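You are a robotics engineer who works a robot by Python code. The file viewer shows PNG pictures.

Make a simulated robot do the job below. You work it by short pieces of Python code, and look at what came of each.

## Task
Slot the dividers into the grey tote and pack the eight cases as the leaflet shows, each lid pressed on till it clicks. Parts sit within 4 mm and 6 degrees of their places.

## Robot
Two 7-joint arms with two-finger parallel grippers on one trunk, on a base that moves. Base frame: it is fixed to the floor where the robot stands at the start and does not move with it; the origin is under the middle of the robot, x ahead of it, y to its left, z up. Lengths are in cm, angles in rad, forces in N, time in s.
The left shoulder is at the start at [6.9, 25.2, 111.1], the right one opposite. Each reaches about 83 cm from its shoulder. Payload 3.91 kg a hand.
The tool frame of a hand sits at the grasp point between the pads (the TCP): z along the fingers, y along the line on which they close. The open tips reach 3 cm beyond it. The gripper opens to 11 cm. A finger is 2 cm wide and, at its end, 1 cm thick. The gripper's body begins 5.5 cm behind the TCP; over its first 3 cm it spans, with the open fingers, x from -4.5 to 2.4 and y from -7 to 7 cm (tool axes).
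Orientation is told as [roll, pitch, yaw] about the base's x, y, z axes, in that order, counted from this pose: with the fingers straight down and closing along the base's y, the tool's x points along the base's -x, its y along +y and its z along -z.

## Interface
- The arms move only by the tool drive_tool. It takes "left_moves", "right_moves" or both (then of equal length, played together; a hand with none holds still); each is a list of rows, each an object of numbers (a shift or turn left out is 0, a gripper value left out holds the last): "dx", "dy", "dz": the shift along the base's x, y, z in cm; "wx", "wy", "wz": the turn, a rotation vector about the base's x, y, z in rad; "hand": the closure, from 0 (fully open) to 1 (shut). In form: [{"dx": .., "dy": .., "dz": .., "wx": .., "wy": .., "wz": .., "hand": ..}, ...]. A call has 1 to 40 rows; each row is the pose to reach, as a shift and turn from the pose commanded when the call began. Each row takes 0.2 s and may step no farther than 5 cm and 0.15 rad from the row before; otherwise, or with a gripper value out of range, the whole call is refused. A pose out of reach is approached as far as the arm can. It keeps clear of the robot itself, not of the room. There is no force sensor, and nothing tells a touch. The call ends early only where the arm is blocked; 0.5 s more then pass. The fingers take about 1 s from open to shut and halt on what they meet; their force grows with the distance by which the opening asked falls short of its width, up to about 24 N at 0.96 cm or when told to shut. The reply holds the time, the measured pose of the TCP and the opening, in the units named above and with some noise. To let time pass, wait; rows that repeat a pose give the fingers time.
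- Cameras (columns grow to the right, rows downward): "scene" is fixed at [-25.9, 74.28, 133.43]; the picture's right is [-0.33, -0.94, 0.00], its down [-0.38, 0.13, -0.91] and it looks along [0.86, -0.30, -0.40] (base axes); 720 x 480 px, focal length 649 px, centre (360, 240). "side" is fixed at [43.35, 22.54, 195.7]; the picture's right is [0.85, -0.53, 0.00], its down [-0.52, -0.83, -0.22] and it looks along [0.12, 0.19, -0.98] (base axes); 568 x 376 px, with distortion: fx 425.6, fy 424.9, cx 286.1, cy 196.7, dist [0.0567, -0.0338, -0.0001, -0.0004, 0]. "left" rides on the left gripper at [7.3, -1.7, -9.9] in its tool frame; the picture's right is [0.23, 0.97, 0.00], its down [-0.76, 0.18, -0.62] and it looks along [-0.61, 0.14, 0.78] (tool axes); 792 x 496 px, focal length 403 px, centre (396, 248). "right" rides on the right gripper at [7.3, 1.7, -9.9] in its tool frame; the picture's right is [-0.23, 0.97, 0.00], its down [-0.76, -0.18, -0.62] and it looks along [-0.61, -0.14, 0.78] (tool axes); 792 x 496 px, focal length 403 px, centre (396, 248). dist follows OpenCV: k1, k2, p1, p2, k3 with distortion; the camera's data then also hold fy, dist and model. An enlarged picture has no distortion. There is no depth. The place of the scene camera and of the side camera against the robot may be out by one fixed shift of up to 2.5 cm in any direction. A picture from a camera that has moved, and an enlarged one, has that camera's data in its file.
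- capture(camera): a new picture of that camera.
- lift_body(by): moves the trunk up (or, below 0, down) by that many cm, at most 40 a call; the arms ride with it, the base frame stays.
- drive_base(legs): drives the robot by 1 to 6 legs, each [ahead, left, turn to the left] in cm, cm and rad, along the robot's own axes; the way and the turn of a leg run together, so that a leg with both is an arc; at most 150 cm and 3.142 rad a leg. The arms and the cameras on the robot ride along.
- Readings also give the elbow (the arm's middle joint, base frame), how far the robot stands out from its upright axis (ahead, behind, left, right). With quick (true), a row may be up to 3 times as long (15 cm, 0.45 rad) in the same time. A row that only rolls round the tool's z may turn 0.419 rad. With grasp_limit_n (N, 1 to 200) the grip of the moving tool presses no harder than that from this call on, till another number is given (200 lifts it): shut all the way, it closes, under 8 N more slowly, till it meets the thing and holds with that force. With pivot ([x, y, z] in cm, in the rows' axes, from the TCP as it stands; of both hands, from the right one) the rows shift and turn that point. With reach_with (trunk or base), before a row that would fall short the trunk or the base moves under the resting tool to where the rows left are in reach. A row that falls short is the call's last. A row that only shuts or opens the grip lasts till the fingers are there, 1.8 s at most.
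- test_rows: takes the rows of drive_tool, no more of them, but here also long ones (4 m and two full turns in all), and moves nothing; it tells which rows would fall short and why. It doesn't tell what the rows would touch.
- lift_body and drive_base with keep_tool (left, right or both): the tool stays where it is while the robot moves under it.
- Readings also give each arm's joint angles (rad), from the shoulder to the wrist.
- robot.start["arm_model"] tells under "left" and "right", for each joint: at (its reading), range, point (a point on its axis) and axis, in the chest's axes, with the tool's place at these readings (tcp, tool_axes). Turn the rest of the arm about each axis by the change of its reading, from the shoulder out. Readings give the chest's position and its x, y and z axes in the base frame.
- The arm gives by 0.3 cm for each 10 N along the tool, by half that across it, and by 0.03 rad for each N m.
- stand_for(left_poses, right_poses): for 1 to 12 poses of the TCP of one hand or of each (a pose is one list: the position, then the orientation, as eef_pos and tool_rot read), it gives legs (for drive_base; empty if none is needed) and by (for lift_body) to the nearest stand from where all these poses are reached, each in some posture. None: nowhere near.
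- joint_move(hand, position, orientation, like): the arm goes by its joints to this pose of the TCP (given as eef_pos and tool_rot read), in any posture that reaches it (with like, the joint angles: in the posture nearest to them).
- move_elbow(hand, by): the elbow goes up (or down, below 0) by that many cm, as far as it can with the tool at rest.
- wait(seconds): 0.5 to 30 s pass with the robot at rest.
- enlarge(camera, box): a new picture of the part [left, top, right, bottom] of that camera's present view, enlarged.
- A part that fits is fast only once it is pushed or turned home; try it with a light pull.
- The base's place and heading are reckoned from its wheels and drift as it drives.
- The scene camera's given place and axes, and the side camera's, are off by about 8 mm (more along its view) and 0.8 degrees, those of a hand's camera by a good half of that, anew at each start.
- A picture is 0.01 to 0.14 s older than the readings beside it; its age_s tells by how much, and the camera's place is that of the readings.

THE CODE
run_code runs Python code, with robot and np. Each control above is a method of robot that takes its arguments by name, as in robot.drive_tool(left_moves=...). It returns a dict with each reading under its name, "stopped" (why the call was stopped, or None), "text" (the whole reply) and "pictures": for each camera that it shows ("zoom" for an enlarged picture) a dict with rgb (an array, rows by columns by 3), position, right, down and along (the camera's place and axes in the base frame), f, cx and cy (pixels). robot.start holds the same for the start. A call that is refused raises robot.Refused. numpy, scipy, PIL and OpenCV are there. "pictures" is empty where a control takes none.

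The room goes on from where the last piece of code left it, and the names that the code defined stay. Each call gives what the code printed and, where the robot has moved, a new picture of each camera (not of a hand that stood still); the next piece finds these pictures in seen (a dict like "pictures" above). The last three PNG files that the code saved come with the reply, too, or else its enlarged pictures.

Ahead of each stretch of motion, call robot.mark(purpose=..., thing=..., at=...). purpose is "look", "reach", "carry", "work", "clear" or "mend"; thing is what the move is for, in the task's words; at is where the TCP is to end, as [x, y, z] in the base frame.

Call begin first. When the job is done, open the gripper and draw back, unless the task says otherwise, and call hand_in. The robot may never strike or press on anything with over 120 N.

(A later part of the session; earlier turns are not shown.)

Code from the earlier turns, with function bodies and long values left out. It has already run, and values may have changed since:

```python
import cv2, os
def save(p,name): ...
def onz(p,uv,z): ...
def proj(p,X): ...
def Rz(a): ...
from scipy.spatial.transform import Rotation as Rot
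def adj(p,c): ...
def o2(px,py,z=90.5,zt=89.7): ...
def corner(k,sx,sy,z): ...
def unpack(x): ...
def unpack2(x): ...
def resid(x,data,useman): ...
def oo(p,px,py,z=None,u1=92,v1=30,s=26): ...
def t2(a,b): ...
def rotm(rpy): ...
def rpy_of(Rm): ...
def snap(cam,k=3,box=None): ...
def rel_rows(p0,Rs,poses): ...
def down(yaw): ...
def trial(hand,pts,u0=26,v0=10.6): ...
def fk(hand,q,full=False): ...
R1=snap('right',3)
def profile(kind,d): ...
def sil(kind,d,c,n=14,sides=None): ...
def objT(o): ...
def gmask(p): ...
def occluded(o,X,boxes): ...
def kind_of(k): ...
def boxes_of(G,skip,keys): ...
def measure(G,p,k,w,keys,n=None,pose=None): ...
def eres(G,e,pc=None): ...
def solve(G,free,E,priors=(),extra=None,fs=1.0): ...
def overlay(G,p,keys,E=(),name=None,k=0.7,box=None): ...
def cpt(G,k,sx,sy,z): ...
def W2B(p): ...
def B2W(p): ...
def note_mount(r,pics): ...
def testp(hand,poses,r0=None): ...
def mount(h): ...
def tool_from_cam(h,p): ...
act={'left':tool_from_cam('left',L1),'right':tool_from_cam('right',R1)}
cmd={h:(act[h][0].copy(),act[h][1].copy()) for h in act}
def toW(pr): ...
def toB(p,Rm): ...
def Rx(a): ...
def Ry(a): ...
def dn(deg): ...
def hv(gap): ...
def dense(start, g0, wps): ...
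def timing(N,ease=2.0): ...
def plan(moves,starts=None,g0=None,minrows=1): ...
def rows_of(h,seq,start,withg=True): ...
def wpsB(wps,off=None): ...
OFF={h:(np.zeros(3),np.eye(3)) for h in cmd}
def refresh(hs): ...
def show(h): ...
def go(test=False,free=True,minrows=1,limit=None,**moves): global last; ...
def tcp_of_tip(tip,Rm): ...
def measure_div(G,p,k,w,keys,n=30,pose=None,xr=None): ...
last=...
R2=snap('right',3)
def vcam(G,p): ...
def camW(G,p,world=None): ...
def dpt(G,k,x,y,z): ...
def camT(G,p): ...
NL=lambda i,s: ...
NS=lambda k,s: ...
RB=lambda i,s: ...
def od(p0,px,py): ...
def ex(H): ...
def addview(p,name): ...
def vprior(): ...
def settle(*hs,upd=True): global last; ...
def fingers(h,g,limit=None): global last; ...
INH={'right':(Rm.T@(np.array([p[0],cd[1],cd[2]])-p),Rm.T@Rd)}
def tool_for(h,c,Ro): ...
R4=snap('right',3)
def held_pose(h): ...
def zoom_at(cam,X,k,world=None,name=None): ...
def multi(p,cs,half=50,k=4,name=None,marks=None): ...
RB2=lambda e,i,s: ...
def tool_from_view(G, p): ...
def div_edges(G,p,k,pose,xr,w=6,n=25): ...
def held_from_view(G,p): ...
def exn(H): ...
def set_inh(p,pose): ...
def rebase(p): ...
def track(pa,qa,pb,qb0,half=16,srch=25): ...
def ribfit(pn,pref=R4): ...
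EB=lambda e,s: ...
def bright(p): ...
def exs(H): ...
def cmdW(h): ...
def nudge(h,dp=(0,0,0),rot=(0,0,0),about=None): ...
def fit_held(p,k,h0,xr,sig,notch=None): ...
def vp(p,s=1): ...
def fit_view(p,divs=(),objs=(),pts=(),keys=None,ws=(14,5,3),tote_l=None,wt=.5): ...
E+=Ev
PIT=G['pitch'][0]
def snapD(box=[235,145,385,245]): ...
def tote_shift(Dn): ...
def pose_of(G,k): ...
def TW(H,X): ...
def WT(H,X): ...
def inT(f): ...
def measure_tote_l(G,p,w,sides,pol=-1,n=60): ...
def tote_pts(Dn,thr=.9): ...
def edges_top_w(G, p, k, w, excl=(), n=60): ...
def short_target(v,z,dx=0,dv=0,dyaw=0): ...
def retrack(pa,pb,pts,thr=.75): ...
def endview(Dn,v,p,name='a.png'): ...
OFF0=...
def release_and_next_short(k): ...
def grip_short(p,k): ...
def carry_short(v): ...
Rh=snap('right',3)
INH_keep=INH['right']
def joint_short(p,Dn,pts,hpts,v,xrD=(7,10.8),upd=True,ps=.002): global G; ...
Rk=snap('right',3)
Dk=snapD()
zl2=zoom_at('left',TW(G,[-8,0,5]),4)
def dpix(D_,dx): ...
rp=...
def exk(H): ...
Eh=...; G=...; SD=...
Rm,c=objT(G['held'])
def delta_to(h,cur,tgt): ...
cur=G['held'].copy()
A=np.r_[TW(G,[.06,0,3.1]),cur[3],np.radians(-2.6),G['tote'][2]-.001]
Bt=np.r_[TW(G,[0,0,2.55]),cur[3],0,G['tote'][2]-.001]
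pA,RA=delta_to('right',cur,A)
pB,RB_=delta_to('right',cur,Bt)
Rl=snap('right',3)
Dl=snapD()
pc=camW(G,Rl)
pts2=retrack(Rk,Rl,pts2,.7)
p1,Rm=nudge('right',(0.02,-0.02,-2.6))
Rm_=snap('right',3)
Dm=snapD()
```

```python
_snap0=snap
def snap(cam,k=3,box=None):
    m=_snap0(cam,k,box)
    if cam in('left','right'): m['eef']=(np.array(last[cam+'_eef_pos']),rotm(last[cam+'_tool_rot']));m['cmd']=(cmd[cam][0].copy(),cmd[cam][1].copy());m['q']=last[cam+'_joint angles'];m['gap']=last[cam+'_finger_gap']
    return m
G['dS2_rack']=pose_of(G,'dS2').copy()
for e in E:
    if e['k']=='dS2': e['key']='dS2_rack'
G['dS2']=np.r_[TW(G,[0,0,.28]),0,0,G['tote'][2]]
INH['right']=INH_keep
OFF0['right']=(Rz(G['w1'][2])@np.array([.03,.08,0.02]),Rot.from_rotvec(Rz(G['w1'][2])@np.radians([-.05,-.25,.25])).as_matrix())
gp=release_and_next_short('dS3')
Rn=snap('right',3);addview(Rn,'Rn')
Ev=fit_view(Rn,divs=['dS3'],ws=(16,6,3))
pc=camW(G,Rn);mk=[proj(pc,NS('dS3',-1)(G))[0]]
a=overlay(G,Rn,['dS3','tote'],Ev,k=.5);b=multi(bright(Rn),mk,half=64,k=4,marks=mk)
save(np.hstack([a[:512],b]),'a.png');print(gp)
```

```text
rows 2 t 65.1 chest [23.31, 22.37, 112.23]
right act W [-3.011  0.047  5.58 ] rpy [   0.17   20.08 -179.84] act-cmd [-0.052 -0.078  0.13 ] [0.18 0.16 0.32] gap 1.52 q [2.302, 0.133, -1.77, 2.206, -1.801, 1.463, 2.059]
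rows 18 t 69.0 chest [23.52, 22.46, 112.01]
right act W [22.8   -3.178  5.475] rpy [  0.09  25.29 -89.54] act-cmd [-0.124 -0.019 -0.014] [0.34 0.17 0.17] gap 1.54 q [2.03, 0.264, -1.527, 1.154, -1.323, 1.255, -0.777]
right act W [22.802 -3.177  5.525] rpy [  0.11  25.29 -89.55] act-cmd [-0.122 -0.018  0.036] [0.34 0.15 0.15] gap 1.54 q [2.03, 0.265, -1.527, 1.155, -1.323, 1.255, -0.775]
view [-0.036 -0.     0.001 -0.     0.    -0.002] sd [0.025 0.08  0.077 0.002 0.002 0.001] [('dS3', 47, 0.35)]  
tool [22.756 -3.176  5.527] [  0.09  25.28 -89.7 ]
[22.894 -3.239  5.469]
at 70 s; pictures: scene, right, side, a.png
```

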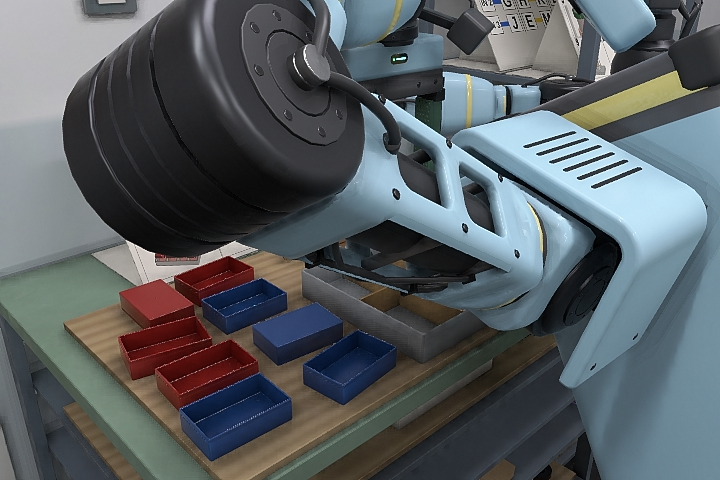

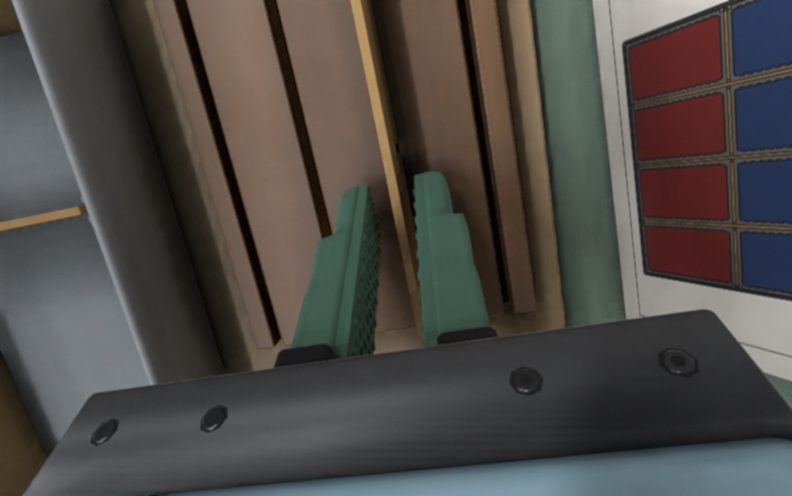

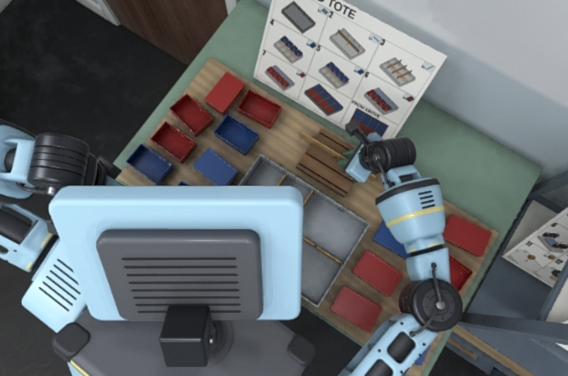

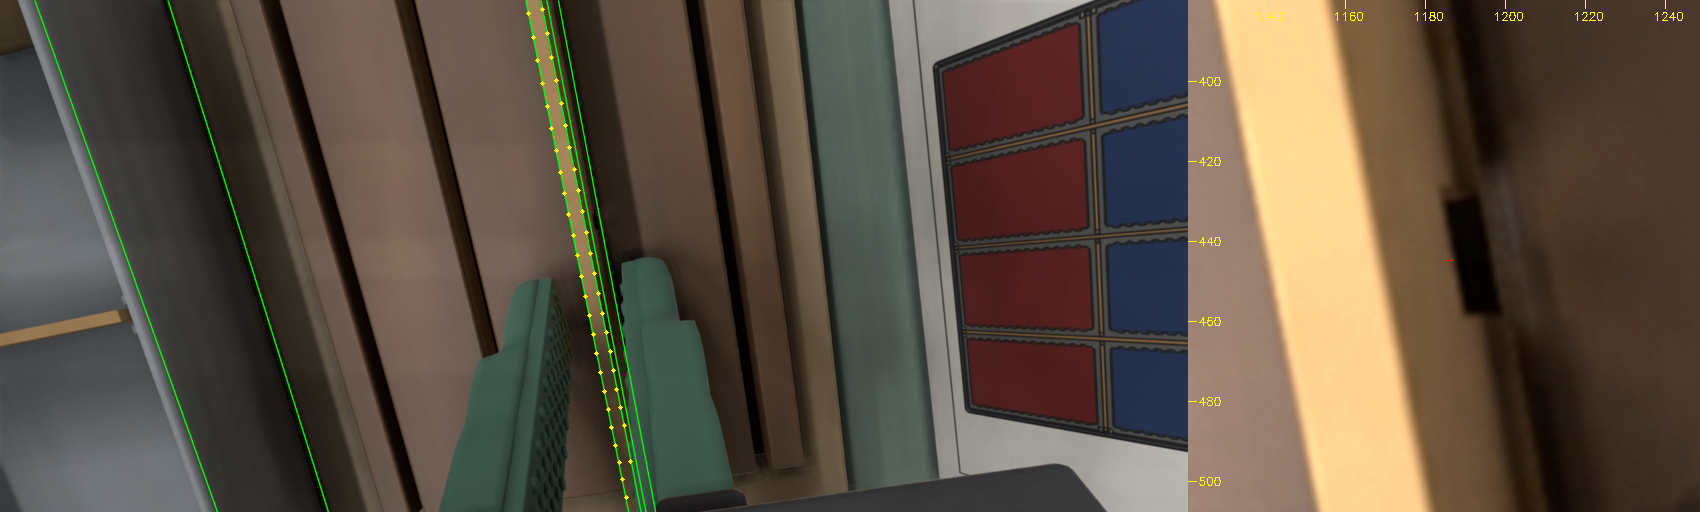

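```python
Ev=fit_view(Rn,divs=['dS3'],pts=[(NS('dS3',-1),(1187,444))],ws=(3,))
grip_short(Rn,'dS3');print(INH['right'])
OFF['right']=(Rz(G['w1'][2])@np.array([.04,.2,-0.03]),Rot.from_rotvec(Rz(G['w1'][2])@np.radians([-.15,.1,-.05])).as_matrix())
carry_short(-PIT);settle('right',upd=False)
Ro=snap('right',3);addview(Ro,'Ro');Do=snapD()
pc=camW(G,Ro);cand=[inT(EB(-1,1)),inT(EB(-1,-1)),NL(-1,-1),NL(0,-1)];mk=[proj(pc,f(G))[0] for f in cand];print(np.array(mk))
overlay(dict(G,dS3=held_from_view(G,Ro)),Ro,['dS1','dS2','dS3','dL','tote'],name='a.png',k=.6)
multi(bright(Ro),[(mk[0]+mk[1])/2,mk[2]-[20,0],mk[3]],half=50,k=4,marks=mk,name='b.png');
```

```text
view [-0.032 -0.005 -0.012 -0.     0.001 -0.002] sd [0.025 0.028 0.076 0.002 0.002 0.001] [('dS3', 47, 0.35)] [-1.   0.2] 
tool [22.754 -3.182  5.515] [  0.06  25.27 -89.71]
rows 3 t 70.3 chest [23.5, 22.46, 112.02]
right act W [23.052 -3.285  5.539] rpy [ -0.05  24.59 -89.87] act-cmd [-0.011 -0.127  0.05 ] [-0.08  0.23  0.16] gap 0.2 q [2.035, 0.253, -1.531, 1.134, -1.323, 1.264, -0.775]
(array([ 0.757, -0.033,  5.975]), array([[ 0.906,  0.002,  0.423],
       [-0.003, -1.   ,  0.009],
       [ 0.423, -0.01 , -0.906]]))
rows 19 t 74.4 chest [23.48, 22.3, 111.81]
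right act W [-3.237 -7.895  9.411] rpy [  0.59  25.08 179.86] act-cmd [-0.078 -0.056 -0.004] [ 0.16 -0.18  0.02] gap 0.2 q [2.41, 0.386, -1.723, 2.442, -1.782, 1.518, 2.033]
right act W [-3.234 -7.886  9.422] rpy [  0.58  25.08 179.9 ] act-cmd [-0.076 -0.048  0.007] [ 0.16 -0.18  0.07] gap 0.2 q [2.41, 0.386, -1.723, 2.442, -1.782, 1.518, 2.033]
[[1750.197  295.467]
 [1755.529  350.436]
 [1222.687  435.826]
 [ 689.893  549.629]]
at 75 s; pictures: scene, right, side, a.png, b.png
```

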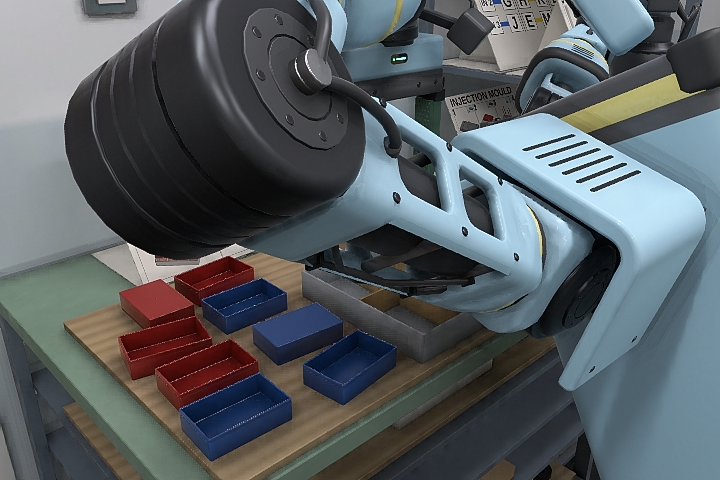

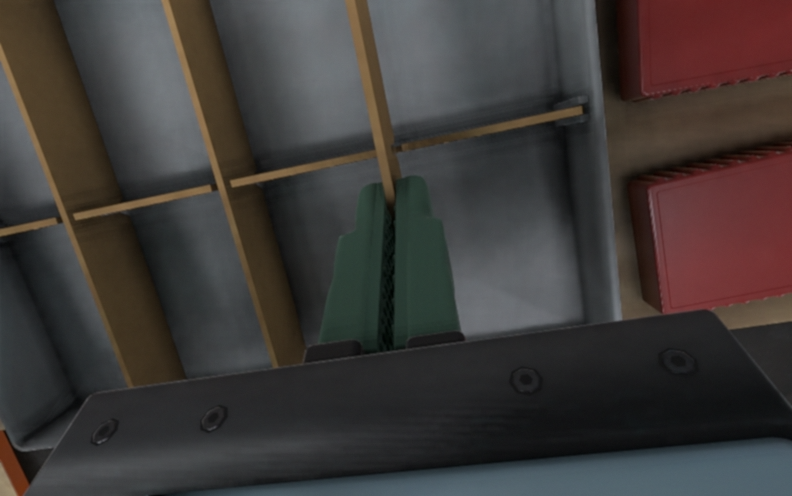

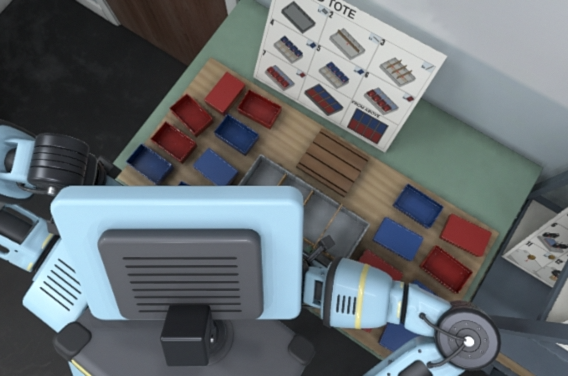

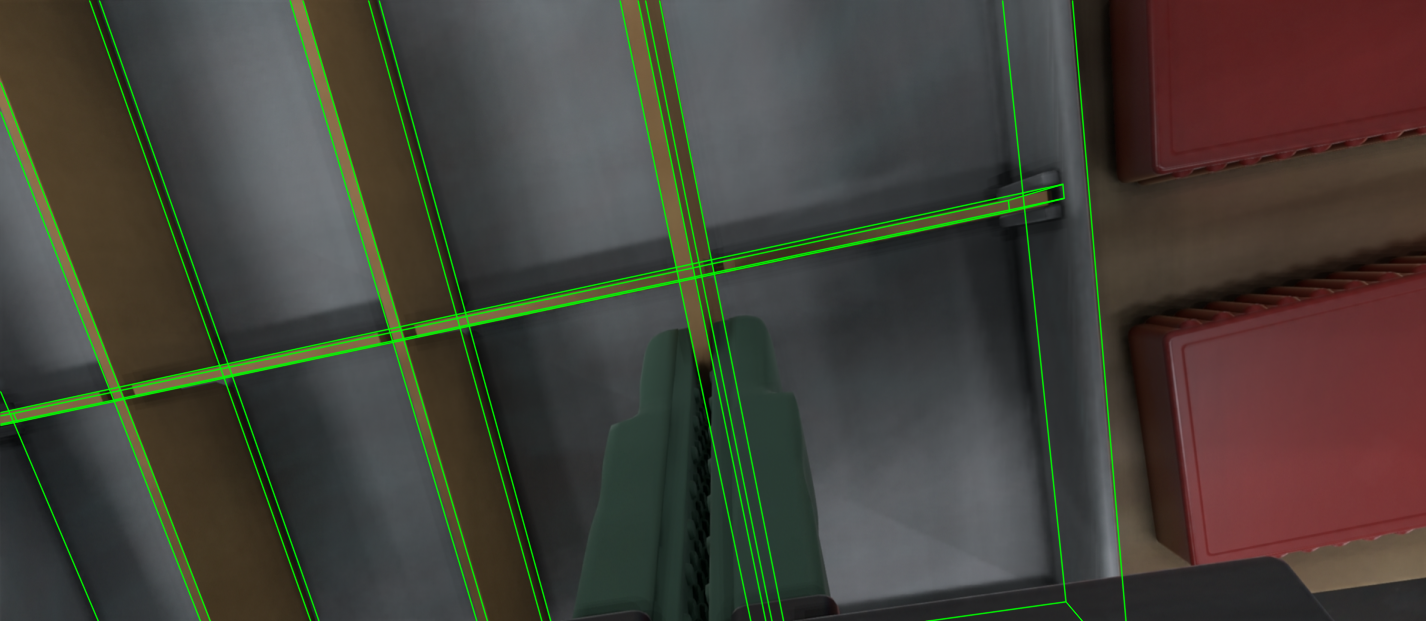

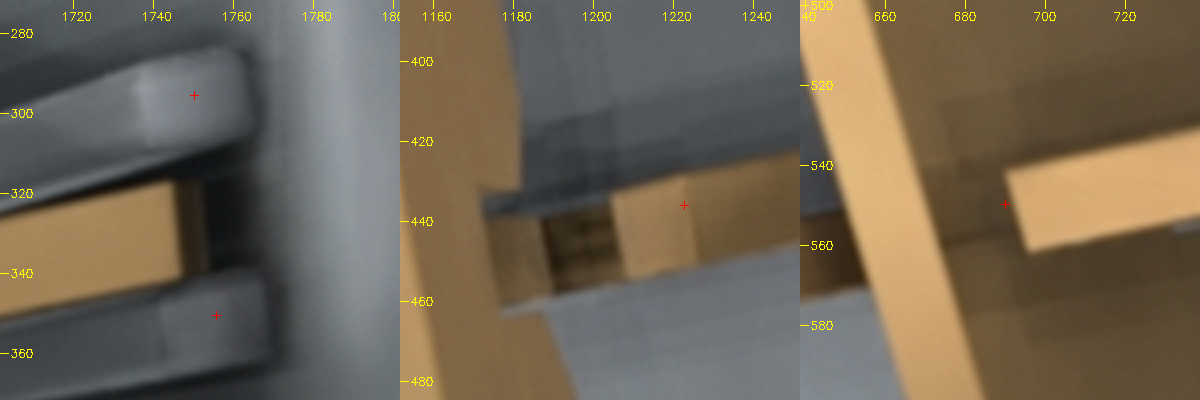

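```python
pts=[(inT(EB(-1,1)),(1750.5,296.5)),(inT(EB(-1,-1)),(1756,351.5)),(NL(-1,-1),(1224.5,440)),(NL(0,-1),(693,551.5))]
hp=[([0,-.149,1.98],(1174.5,447.5))]
Ev=joint_short(Ro,Do,pts,hp,-PIT)
endview(Do,-PIT,Ro)
```

```text
view [ 0.012 -0.014 -0.014  0.     0.     0.   ] tote [ 0.038  0.037 -0.004] dL [-0.002 -0.025  0.273] 
res [('right', 'dS1', 18, 0.1), ('right', 'dS1', 17, 0.1), ('right', 'dS1', 23, 0.3), ('right', 'dL', 34, -0.0), ('right', 'tote', 34, -0.1), ('side', 'tote', 100, -0.1), ('side', 'dS1', 10, 0.1), ('side', 'dS1', 10, 0.4), ('side', 'dS1', 10, -0.6)] 
 [ 0.4  1.  -0.5 -0.1  0.1 -0.  -0.1 -0.   0.3 -1.7 -1.1 -1.2 -0.9  0.  -0.4  0.  -0.2 -0.1 -0.1 -0.4 -0.1 -0.5 -0.6 -0.1 -0.  -0.7]
far,mid,near [[11.56, 0.118, 4.328], [-0.04, 0.152, 4.314], [-11.64, 0.186, 4.301]] angles [-0.03 -0.07 -0.17] sd [0.019 0.017 0.048 0.002 0.003 0.002]
at 75 s; pictures: a.png
```

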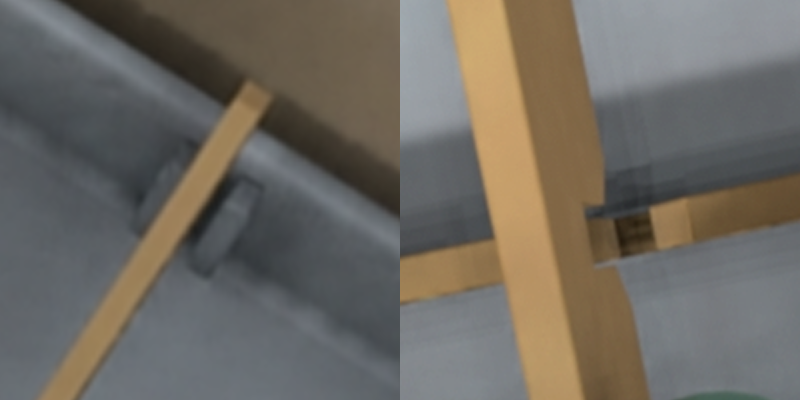

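```python
p1,Rm=nudge('right',(0.03,-0.125,-0.33))
go(right=[dict(p=p1,R=Rm,v=.3)],minrows=2);settle('right',upd=False)
Rp_=snap('right',3);addview(Rp_,'Rp');Dp=snapD()
pts2=retrack(Ro,Rp_,pts[:2]+pts[3:],.85);print(len(pts2))
Ev=joint_short(Rp_,Dp,pts2,hp,-PIT)
endview(Dp,-PIT,Rp_)
```

```text
rows 3 t 75.8 chest [23.48, 22.31, 111.81]
right act W [-3.123 -8.178  8.982] rpy [   0.68   25.01 -179.95] act-cmd [ 0.005 -0.214 -0.103] [ 0.08 -0.11  0.18] gap 0.2 q [2.403, 0.393, -1.731, 2.445, -1.796, 1.517, 2.032]
right act W [-3.117 -8.19   8.982] rpy [   0.68   25.01 -179.98] act-cmd [ 0.012 -0.226 -0.103] [ 0.08 -0.11  0.15] gap 0.2 q [2.403, 0.393, -1.731, 2.443, -1.796, 1.517, 2.032]
3
view [-0.004  0.077  0.019  0.001  0.    -0.001] tote [ 0.039  0.034 -0.004] dL [-0.006 -0.067  0.277] 
res [('right', 'dS1', 18, 0.2), ('right', 'dS1', 17, 0.1), ('right', 'dS1', 23, 0.2), ('right', 'dL', 33, -0.0), ('right', 'tote', 33, 0.0), ('side', 'tote', 99, -0.0), ('side', 'dS1', 10, 0.1), ('side', 'dS1', 10, 0.3), ('side', 'dS1', 10, -0.6)] 
 [ 0.3  1.2 -0.5 -0.3 -0.6 -0.1  0.   0.2 -0.7 -1.4 -0.8  0.1 -0.   0.  -0.   0.  -0.1  0.  -0.2 -1.3 -0.4 -0.2 -0.1 -0.5]
far,mid,near [[11.66, -0.09, 3.912], [0.06, -0.059, 3.906], [-11.54, -0.028, 3.9]] angles [-0.1  -0.03 -0.15] sd [0.019 0.017 0.051 0.002 0.003 0.002]
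at 76 s; pictures: scene, right, side, a.png
```

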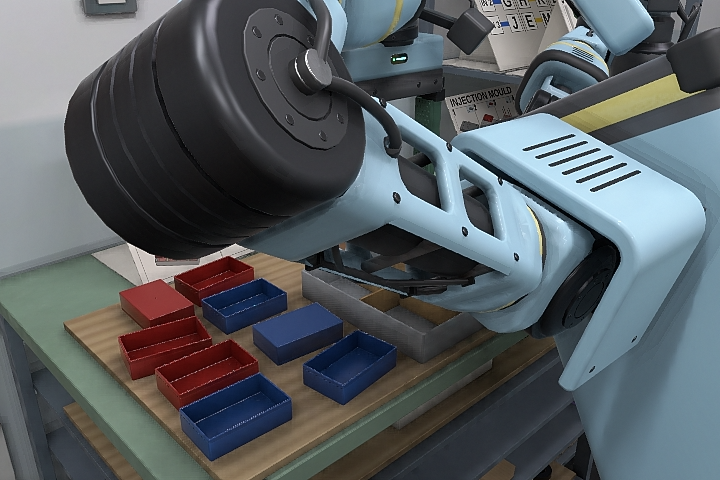

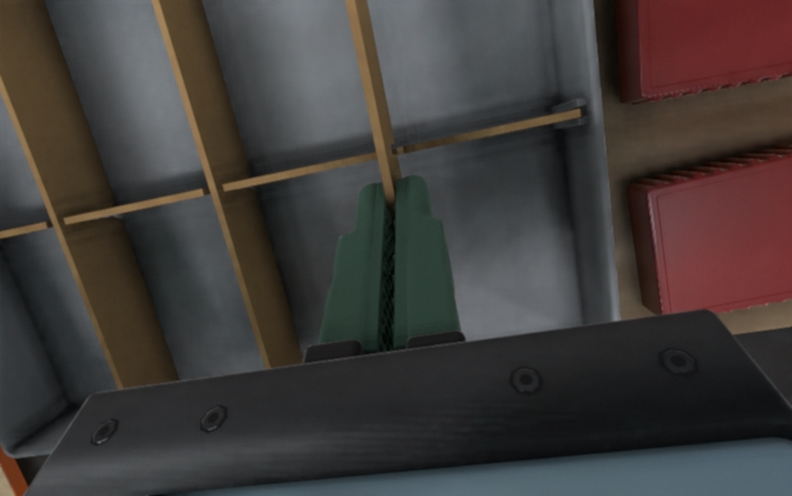

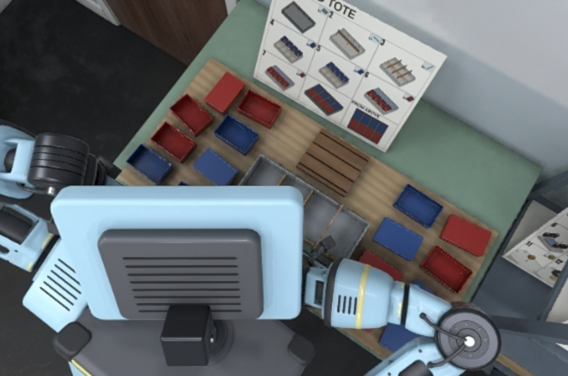

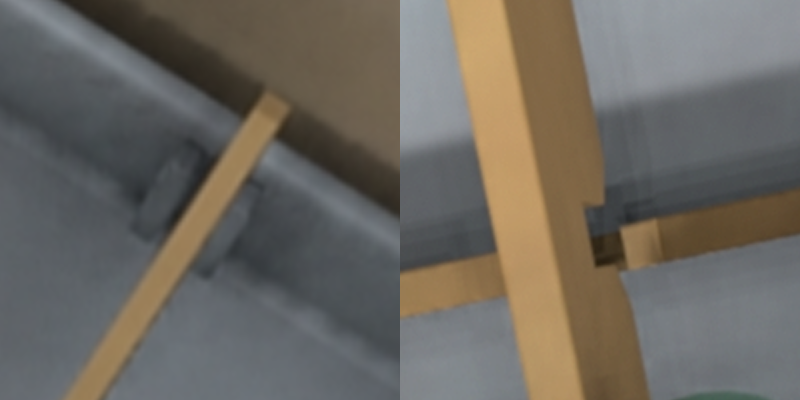

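```python
p1,Rm=nudge('right',(-0.03,0.04,-0.03))
go(right=[dict(p=p1,R=Rm,v=.3)],minrows=1);settle('right',upd=False)
Rq=snap('right',3);addview(Rq,'Rq');Dq=snapD()
pts2=retrack(Ro,Rq,pts[:2]+pts[3:],.85);print(len(pts2))
Ev=joint_short(Rq,Dq,pts2,hp,-PIT)
endview(Dq,-PIT,Rq)
for p in(Ro,Rp_,Rq): print('true',tool_from_view(G,p)[0],'eef',B2W(p['eef'][0]),'cam',toW(tool_from_cam('right',p))[0],'cmd',B2W(p['cmd'][0]),p['q'])
```

```text
rows 1 t 76.6 chest [23.48, 22.31, 111.81]
right act W [-3.116 -8.19   8.992] rpy [   0.68   25.01 -179.98] act-cmd [ 0.042 -0.266 -0.063] [ 0.08 -0.11  0.15] gap 0.2 q [2.403, 0.393, -1.731, 2.443, -1.796, 1.517, 2.032]
right act W [-3.116 -8.19   8.992] rpy [   0.68   25.02 -179.98] act-cmd [ 0.043 -0.267 -0.063] [ 0.08 -0.12  0.15] gap 0.2 q [2.403, 0.393, -1.731, 2.443, -1.796, 1.517, 2.032]
3
view [-0.006  0.078  0.013  0.001 -0.    -0.001] tote [ 0.038  0.034 -0.004] dL [-0.005 -0.068  0.277] 
res [('right', 'dS1', 18, 0.1), ('right', 'dS1', 17, 0.2), ('right', 'dS1', 23, 0.2), ('right', 'dL', 33, -0.0), ('right', 'tote', 33, -0.1), ('side', 'tote', 99, -0.1), ('side', 'dS1', 10, 0.1), ('side', 'dS1', 10, 0.3), ('side', 'dS1', 10, -0.6)] 
 [ 0.3  1.1 -0.5 -0.4 -0.1  0.   0.4 -0.  -0.7 -1.4 -0.8  0.1  0.   0.  -0.  -0.  -0.1  0.  -0.1 -1.4 -0.4 -0.1 -0.1 -0.6]
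far,mid,near [[11.662, -0.09, 3.92], [0.062, -0.06, 3.911], [-11.538, -0.029, 3.901]] angles [-0.1  -0.05 -0.15] sd [0.019 0.017 0.051 0.002 0.003 0.002]
true [-3.228 -7.895  9.409] eef [-3.32  -7.701  9.322] cam [-3.234 -7.886  9.422] cmd [-3.159 -7.839  9.415] [2.41, 0.386, -1.723, 2.442, -1.782, 1.518, 2.033]
true [-3.121 -8.102  9.003] eef [-3.273 -7.954  9.102] cam [-3.117 -8.19   8.982] cmd [-3.129 -7.964  9.085] [2.403, 0.393, -1.731, 2.443, -1.796, 1.517, 2.032]
true [-3.12  -8.102  9.006] eef [-3.282 -7.95   9.112] cam [-3.116 -8.19   8.992] cmd [-3.159 -7.924  9.055] [2.403, 0.393, -1.731, 2.443, -1.796, 1.517, 2.032]
at 77 s; pictures: scene, side, a.png
```

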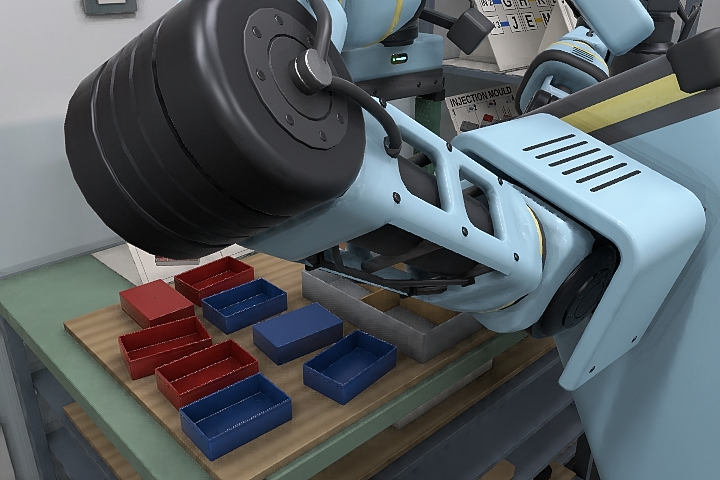

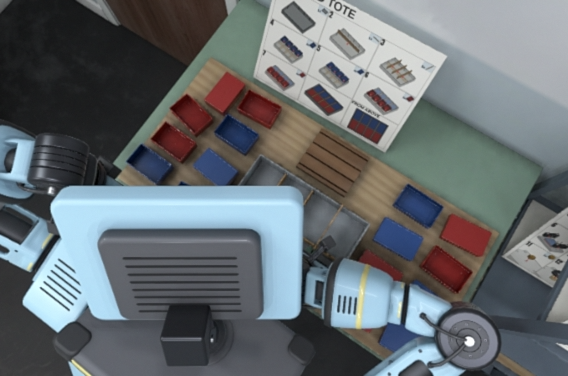

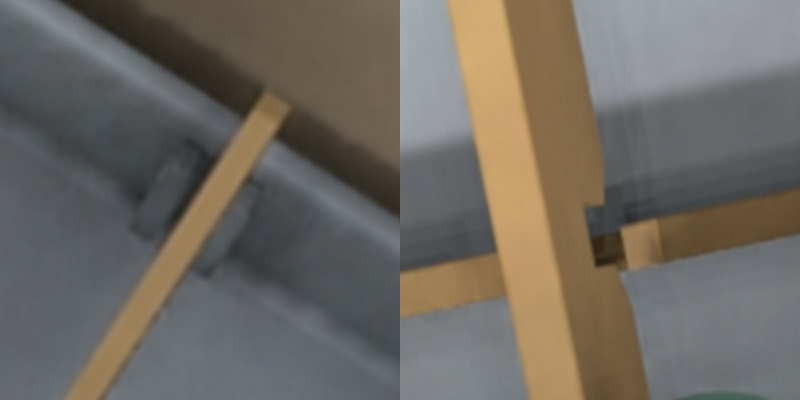

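```python
robot.mark(purpose='work',thing='short divider',at=W2B(cmdW('right')[0]-[0,0,3.6]).tolist())
p1,Rm=nudge('right',(0,0.01,-0.6))
go(right=[dict(p=p1,R=Rm,v=.3)]);settle('right',upd=False)
Rr=snap('right',3);addview(Rr,'Rr');Dr=snapD()
pts2=retrack(Ro,Rr,pts[:2]+pts[3:],.85);print(len(pts2))
Ev=joint_short(Rr,Dr,pts2,hp,-PIT,upd=False)
endview(Dr,-PIT,Rr)
for p in(Rr,): print('true',tool_from_view(G,p)[0],'eef',B2W(p['eef'][0]),'cam',toW(tool_from_cam('right',p))[0],'cmd',B2W(p['cmd'][0]),p['q'])
```

```text
rows 4 t 78.0 chest [23.47, 22.3, 111.82]
right act W [-3.077 -8.014  8.611] rpy [   0.71   25.74 -179.91] act-cmd [ 0.082 -0.1    0.156] [ 0.05 -0.85  0.2 ] gap 0.2 q [2.395, 0.387, -1.745, 2.45, -1.826, 1.52, 2.046]
right act W [-3.077 -8.017  8.595] rpy [   0.73   25.64 -179.9 ] act-cmd [ 0.082 -0.103  0.14 ] [ 0.04 -0.74  0.21] gap 0.2 q [2.395, 0.387, -1.745, 2.45, -1.824, 1.518, 2.046]
3
view [-0.002 -0.071 -0.056  0.     0.    -0.002] tote [ 0.038  0.032 -0.004] dL [-0.003 -0.072  0.276] 
res [('right', 'dS1', 18, 0.1), ('right', 'dS1', 17, 0.0), ('right', 'dS1', 23, 0.3), ('right', 'dL', 32, -0.0), ('right', 'tote', 32, -0.1), ('side', 'tote', 99, -0.1), ('side', 'dS1', 10, 0.3), ('side', 'dS1', 10, 0.1), ('side', 'dS1', 10, -0.5)] 
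 [ 0.3  1.2 -0.4 -0.2 -0.5 -0.   0.7  0.  -0.7 -1.4 -1.5  0.2  0.1 -0.1 -0.2  0.  -0.2  0.2 -0.1 -1.4 -0.5 -0.1 -0.1 -0.7]
far,mid,near [[11.757, -0.035, 3.623], [0.158, -0.03, 3.487], [-11.441, -0.026, 3.351]] angles [-0.17 -0.67 -0.02] sd [0.019 0.017 0.05  0.002 0.003 0.002]
true [-3.079 -8.081  8.54 ] eef [-3.244 -8.155  8.592] cam [-3.077 -8.017  8.595] cmd [-3.159 -7.914  8.455] [2.395, 0.387, -1.745, 2.45, -1.824, 1.518, 2.046]
at 79 s; pictures: scene, right, side, a.png
```

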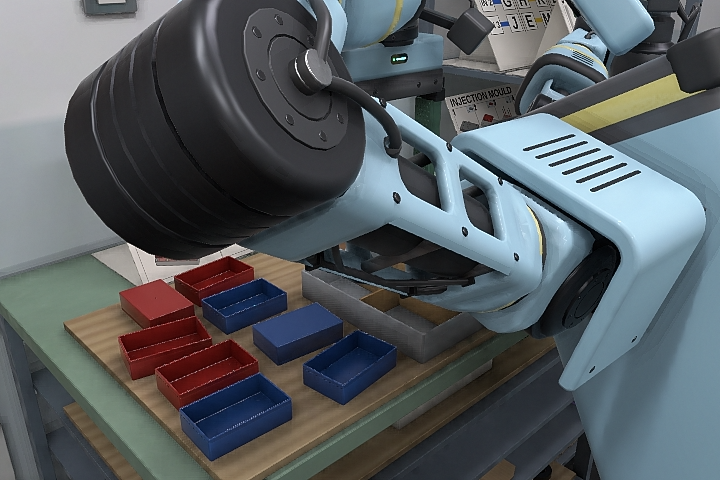

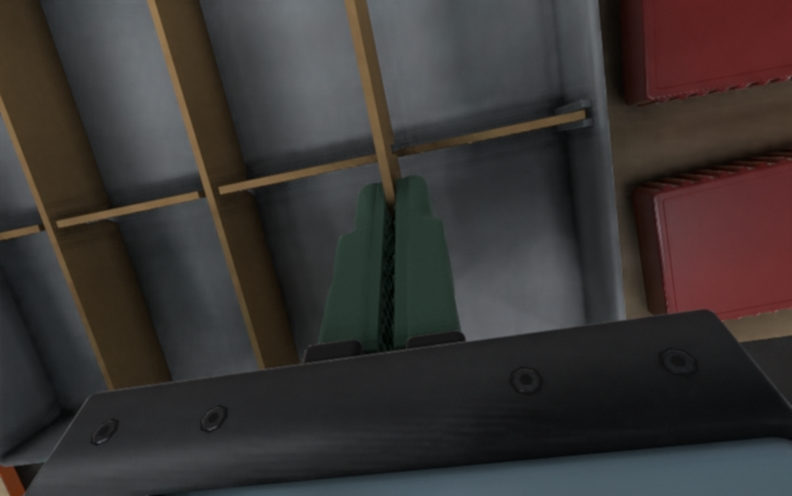

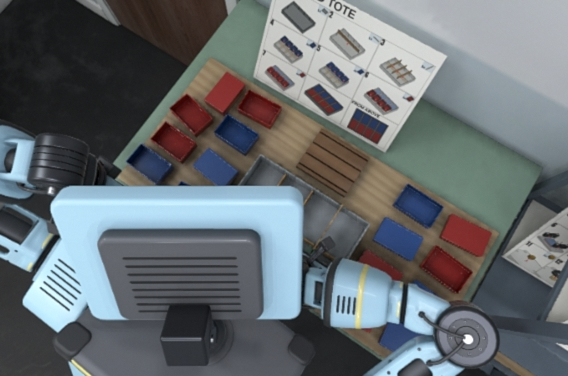

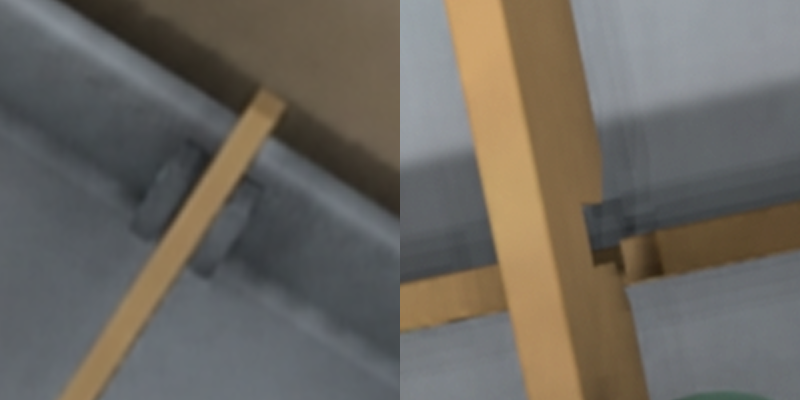

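```python
p1,Rm=nudge('right',(-0.14,0.02,0.08));p2,_=nudge('right',(-0.14,0.02,-0.35))
go(right=[dict(p=p1,R=Rm,v=.1,b=.02),dict(p=p2,v=.25)]);settle('right',upd=False)
Rs=snap('right',3);addview(Rs,'Rs');Ds_=snapD()
pts2=retrack(Ro,Rs,pts[:2]+pts[3:],.8);print(len(pts2))
Ev=joint_short(Rs,Ds_,pts2,hp,-PIT,upd=False)
endview(Ds_,-PIT,Rs)
for p in(Rs,): print('true',tool_from_view(G,p)[0],'eef',B2W(p['eef'][0]),'cam',toW(tool_from_cam('right',p))[0],'cmd',B2W(p['cmd'][0]),p['q'])
```

```text
rows 5 t 79.9 chest [23.49, 22.31, 111.81]
right act W [-3.403 -7.936  8.054] rpy [   0.66   24.98 -179.99] act-cmd [-0.104 -0.042 -0.051] [ 0.09 -0.08  0.15] gap 0.2 q [2.382, 0.379, -1.751, 2.449, -1.827, 1.517, 2.051]
right act W [-3.38  -7.928  8.102] rpy [  0.6   25.04 179.96] act-cmd [-0.082 -0.034 -0.002] [ 0.15 -0.14  0.12] gap 0.2 q [2.382, 0.379, -1.751, 2.449, -1.827, 1.517, 2.051]
3
view [ 0.075 -0.06  -0.077  0.     0.    -0.   ] tote [ 0.023  0.031 -0.004] dL [-0.001 -0.084  0.273] 
res [('right', 'dS1', 18, -0.1), ('right', 'dS1', 17, -0.1), ('right', 'dS1', 23, 0.3), ('right', 'dL', 30, -0.0), ('right', 'tote', 31, 0.0), ('side', 'tote', 100, -0.1), ('side', 'dS1', 10, 0.2), ('side', 'dS1', 10, 0.2), ('side', 'dS1', 10, -0.6)] 
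 [ 0.6  1.1 -0.5 -0.  -0.7 -0.1  0.2 -0.  -0.8 -1.3 -1.9  0.2  0.2 -0.1 -0.4 -0.2 -0.3  0.4 -0.  -1.7 -0.6 -0.  -0.1 -0.8]
far,mid,near [[11.497, 0.107, 2.963], [-0.103, 0.083, 2.946], [-11.703, 0.059, 2.93]] angles [-0.18 -0.08  0.12] sd [0.019 0.018 0.049 0.002 0.003 0.002]
true [-3.31  -7.981  8.027] eef [-3.369 -7.877  8.082] cam [-3.38  -7.928  8.102] cmd [-3.299 -7.894  8.105] [2.382, 0.379, -1.751, 2.449, -1.827, 1.517, 2.051]
at 80 s; pictures: scene, right, side, a.png
```

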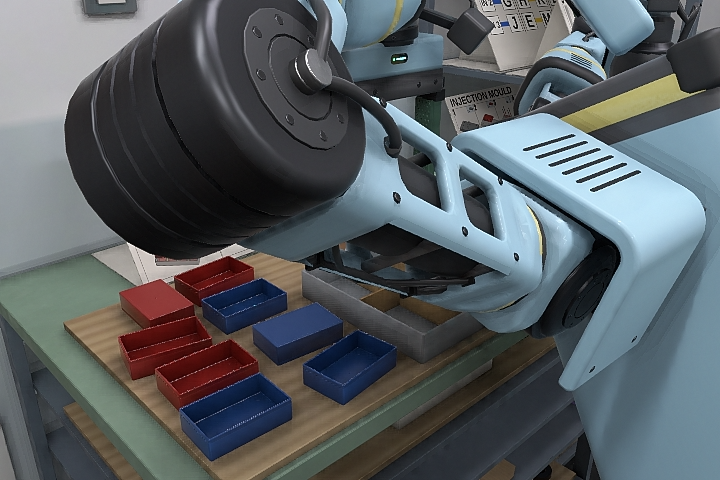

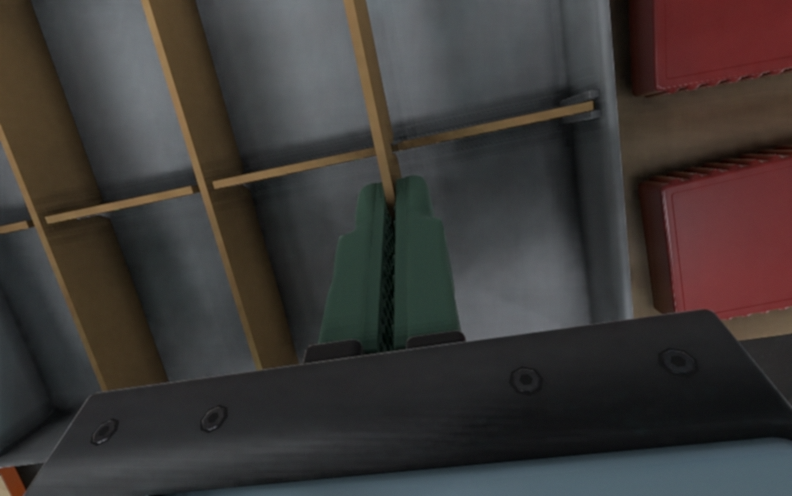

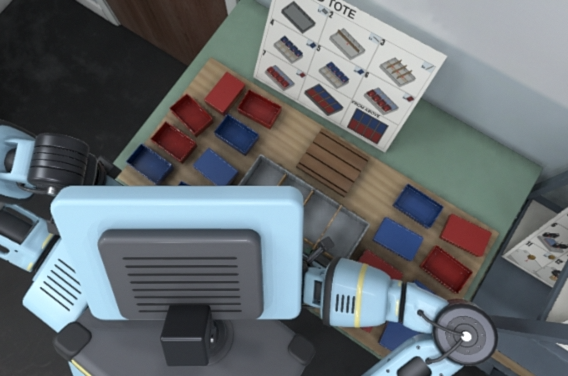

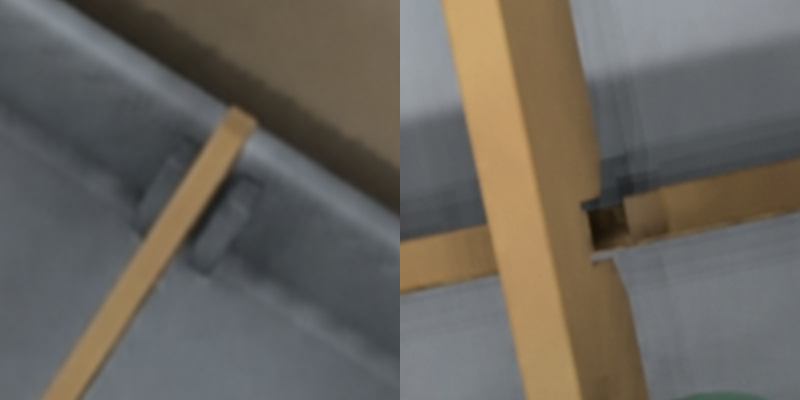

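```python
p1,Rm=nudge('right',(0.07,-0.05,-0.45));p2=p1-[0,0,2.7]
go(right=[dict(p=p1,R=Rm,v=.45,b=.1),dict(p=p2,v=.6)]);settle('right',upd=False)
Rt_=snap('right',3);addview(Rt_,'Rt');Dt=snapD()
pts2=retrack(Rs,Rt_,pts2[:2],.6);print(len(pts2))
Ev=joint_short(Rt_,Dt,pts2,hp,-PIT,upd=False,xrD=(7.5,10.5))
endview(Dt,-PIT,Rt_)
```

```text
rows 8 t 82.3 chest [23.38, 22.42, 112.09]
right act W [-3.174 -7.973  5.338] rpy [   0.6    24.92 -179.98] act-cmd [ 0.055 -0.029  0.383] [ 0.15 -0.02  0.18] gap 0.21 q [2.314, 0.367, -1.827, 2.442, -1.941, 1.501, 2.077]
right act W [-3.177 -7.969  5.336] rpy [   0.6    24.95 -179.98] act-cmd [ 0.052 -0.025  0.382] [ 0.15 -0.05  0.18] gap 0.2 q [2.314, 0.367, -1.827, 2.443, -1.941, 1.501, 2.079]
2
view [-0.008 -0.025 -0.091 -0.001  0.    -0.001] tote [ 0.057  0.032 -0.003] dL [0.018 0.    0.29 ] 
res [('right', 'dS1', 18, -0.1), ('right', 'dS1', 17, -0.1), ('right', 'dS1', 23, 0.1), ('right', 'dL', 29, -0.0), ('right', 'tote', 24, 0.1), ('side', 'tote', 100, -0.1), ('side', 'dS1', 10, -0.3), ('side', 'dS1', 10, -0.3), ('side', 'dS1', 10, -0.4)] 
 [ 0.2  1.  -0.5 -0.5 -0.3 -1.1 -2.8  2.4 -1.   0.1  0.1  0.1 -0.2 -0.7 -0.1  0.3  0.4  0.   0.   0.4  0.   0. ]
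far,mid,near [[11.569, 0.044, 0.15], [-0.031, 0.035, 0.152], [-11.631, 0.025, 0.155]] angles [-0.49  0.01  0.05] sd [0.02  0.02  0.052 0.002 0.003 0.002]
at 83 s; pictures: scene, right, side, a.png
```

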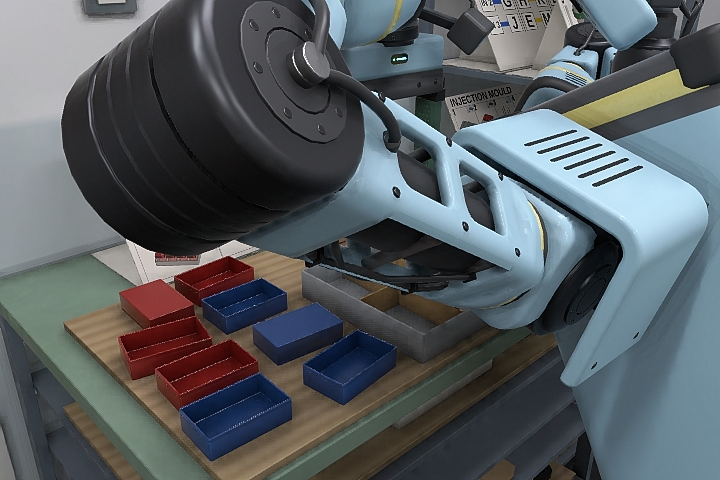

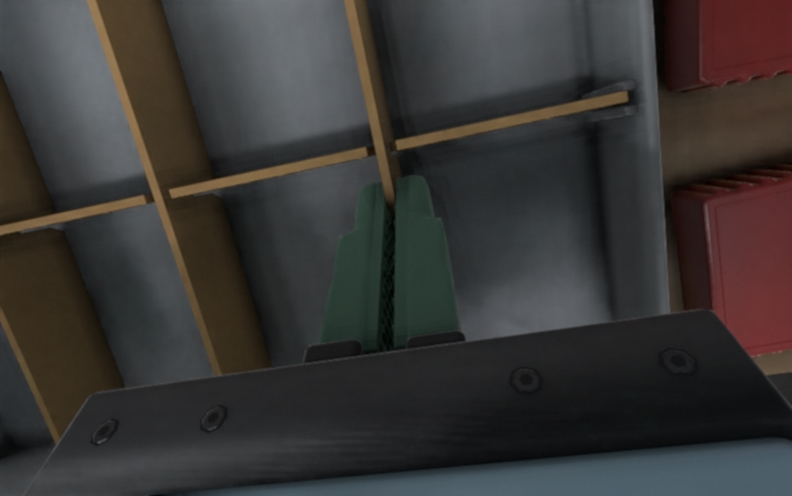

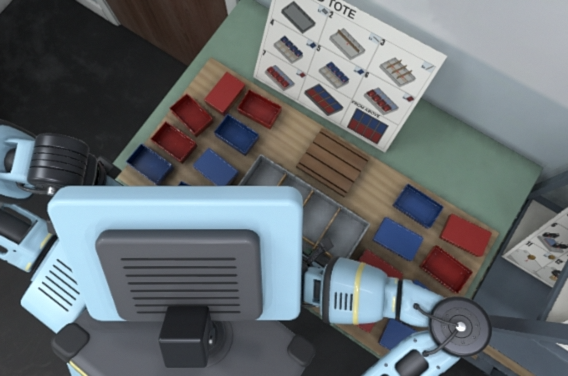

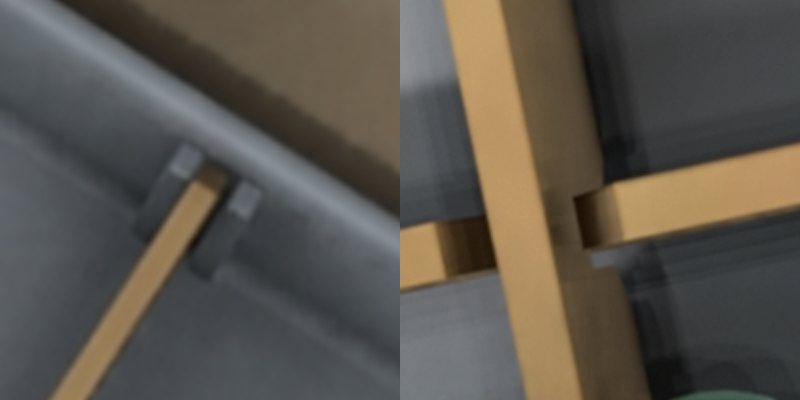

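```python
G['dS3_rack']=pose_of(G,'dS3').copy()
for e in E:
    if e['k']=='dS3': e['key']='dS3_rack'
G['dS3']=np.r_[TW(G,[0,-PIT,.28]),0,0,G['tote'][2]]
def finger_ortho(p,x0,yr,zr=(-3,3.6),s=100):
    ct=camT(G,p);ys=np.arange(yr[0],yr[1],1/s);zs=np.arange(zr[0],zr[1],1/s);Y,Z=np.meshgrid(ys,zs)
    uv=proj(ct,np.stack([np.full(Y.size,x0),Y.ravel(),Z.ravel()],1)).astype(np.float32).reshape(*Y.shape,2)
    im=cv2.remap(bright(p)['rgb'],uv[...,0],uv[...,1],cv2.INTER_LINEAR)
    for y in np.arange(np.ceil(yr[0]*2)/2,yr[1],.5): X=int((y-yr[0])*s);cv2.line(im,(X,0),(X,im.shape[0]),(255,255,0),1);cv2.putText(im,'%g'%y,(X+2,12),0,.4,(255,255,0),1)
    for z in np.arange(np.ceil(zr[0]),zr[1],.5): Yy=int((z-zr[0])*s);cv2.line(im,(0,Yy),(14,Yy),(255,255,0),1);cv2.putText(im,'%g'%z,(16,Yy+4),0,.4,(255,255,0),1)
    return im
save(np.hstack([finger_ortho(R4,.96,(-2.4,2.4)),finger_ortho(R2,.96,(-3.4,3.4)),finger_ortho(R1,.96,(5,8))]),'a.png')
zl=zoom_at('left',tool_from_view(G,Rt_)[0]+[0,0,0],4,name='b.png')
```

```text
at 83 s; pictures: a.png, b.png
```

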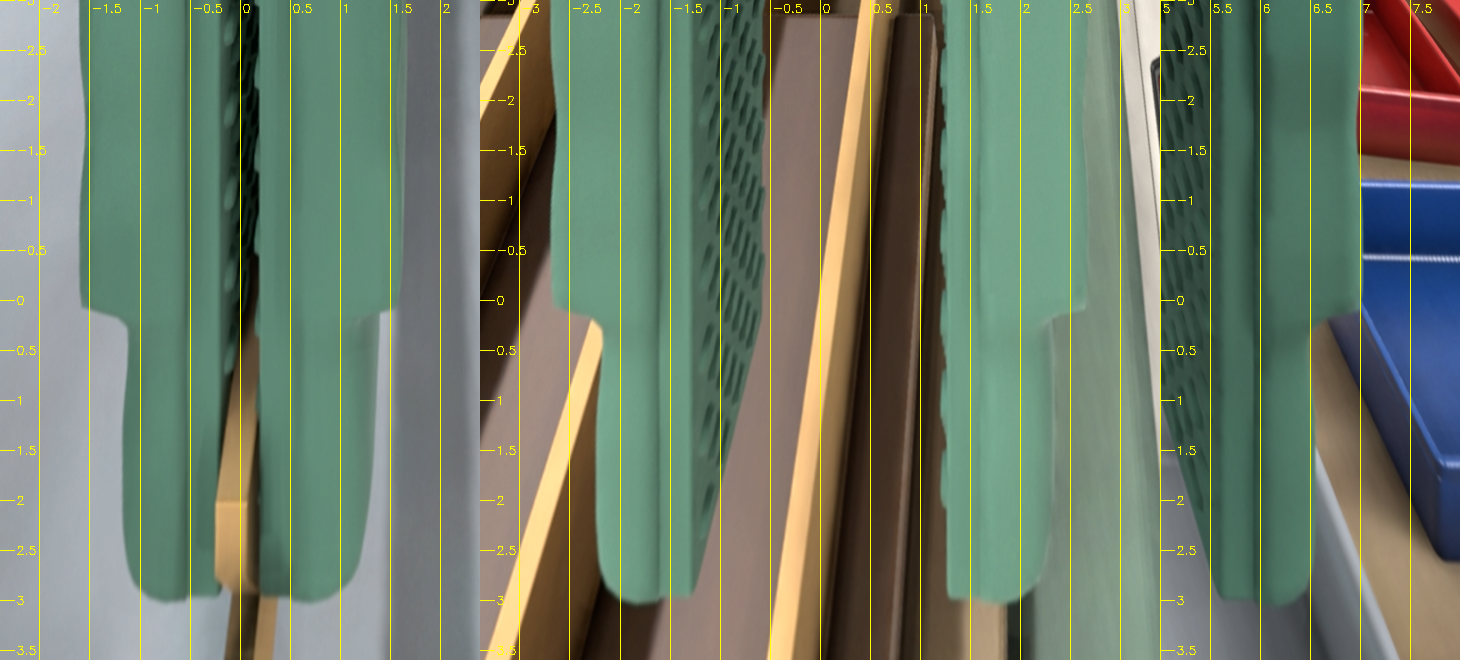

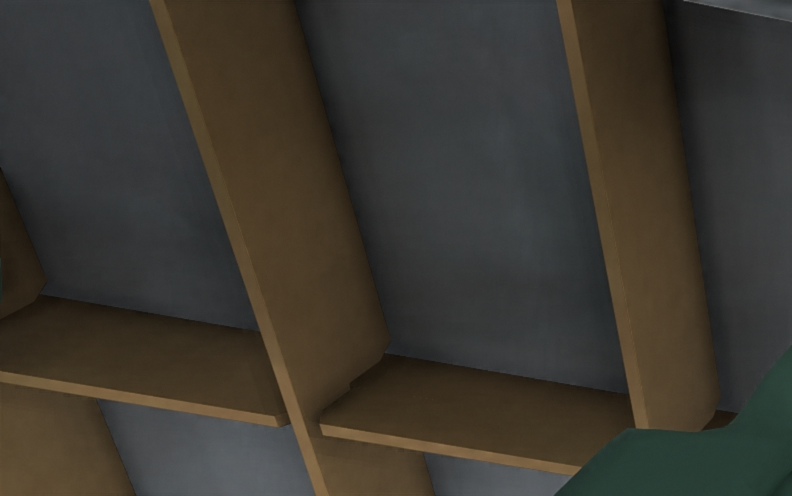

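```python
robot.mark(purpose='clear',thing='short divider',at=W2B(cmdW('right')[0]+[0,0,13]).tolist())
p,Rm=nudge('right',(0,0,0.35));go(right=[dict(p=p,R=Rm,g=hv(1.5))],minrows=2)
go(right=[dict(p=p+[0,0,3.5],g=hv(2.0),v=2.2)])
act_before={h:act[h] for h in act};refresh(['left']);b4={h:act[h] for h in act}
last=robot.lift_body(by=11);print(last['text'])
last=robot.wait(seconds=0.5);refresh(['left','right'])
for h in act:
    print(h,toW(b4[h])[0],toW(act[h])[0],B2W(last[h+'_eef_pos']),np.degrees(rpy_of(toW(act[h])[1])))
print(B2W(last['chest position']))
```

```text
rows 2 t 83.6 chest [23.42, 22.44, 112.06]
right act W [-3.177 -8.012  5.327] rpy [   0.6    24.95 -179.98] act-cmd [ 0.052 -0.069  0.022] [ 0.15 -0.05  0.18] gap 1.51 q [2.314, 0.368, -1.827, 2.445, -1.941, 1.501, 2.079]
rows 4 t 84.9 chest [23.43, 22.43, 112.07]
right act W [-3.479 -7.955  8.746] rpy [   0.57   24.97 -179.95] act-cmd [-0.25  -0.012 -0.058] [ 0.17 -0.07  0.23] gap 2.04 q [2.374, 0.389, -1.735, 2.45, -1.822, 1.525, 2.042]
time_s: 86.9
left_eef_pos: [26.97, 56.08, 128.06]
left_tool_rot: [0.001, 0.002, 0.395]
left_finger_gap: 11.02
left_joint angles: [0.339, 2.044, 0.709, 2.337, -0.668, 1.723, -2.143]
left_elbow: [0.96, 71.59, 140.36]
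right_eef_pos: [53.89, 27.97, 106.8]
right_tool_rot: [0.013, 0.431, -2.706]
right_finger_gap: 2.04
right_joint angles: [1.726, 0.442, -1.452, 2.334, -2.0, 1.803, 1.777]
right_elbow: [64.15, -0.45, 120.8]
trunk travel left (down, up): [-48.5, 2.9]
robot x, y, heading: [18.53, 20.1, 0.394]
stands out: [40.3, 28.0, 61.6, 43.2]
chest position: [19.4, 20.71, 123.6]
chest axes: [[0.8943, 0.374, -0.2456], [-0.3859, 0.9226, -0.0001], [0.2266, 0.0948, 0.9694]]
left [-15.987  28.821  30.072] [-15.976  28.814  40.911] [-15.841  28.927  41.062] [-0.005  0.01  -2.278]
right [-3.479 -7.955  8.746] [-3.25  -7.977 19.851] [-3.263 -8.147 19.762] [   0.638   24.818 -179.948]
[-37.626  -0.044  36.412]
at 87 s; pictures: scene, right, left, side
```

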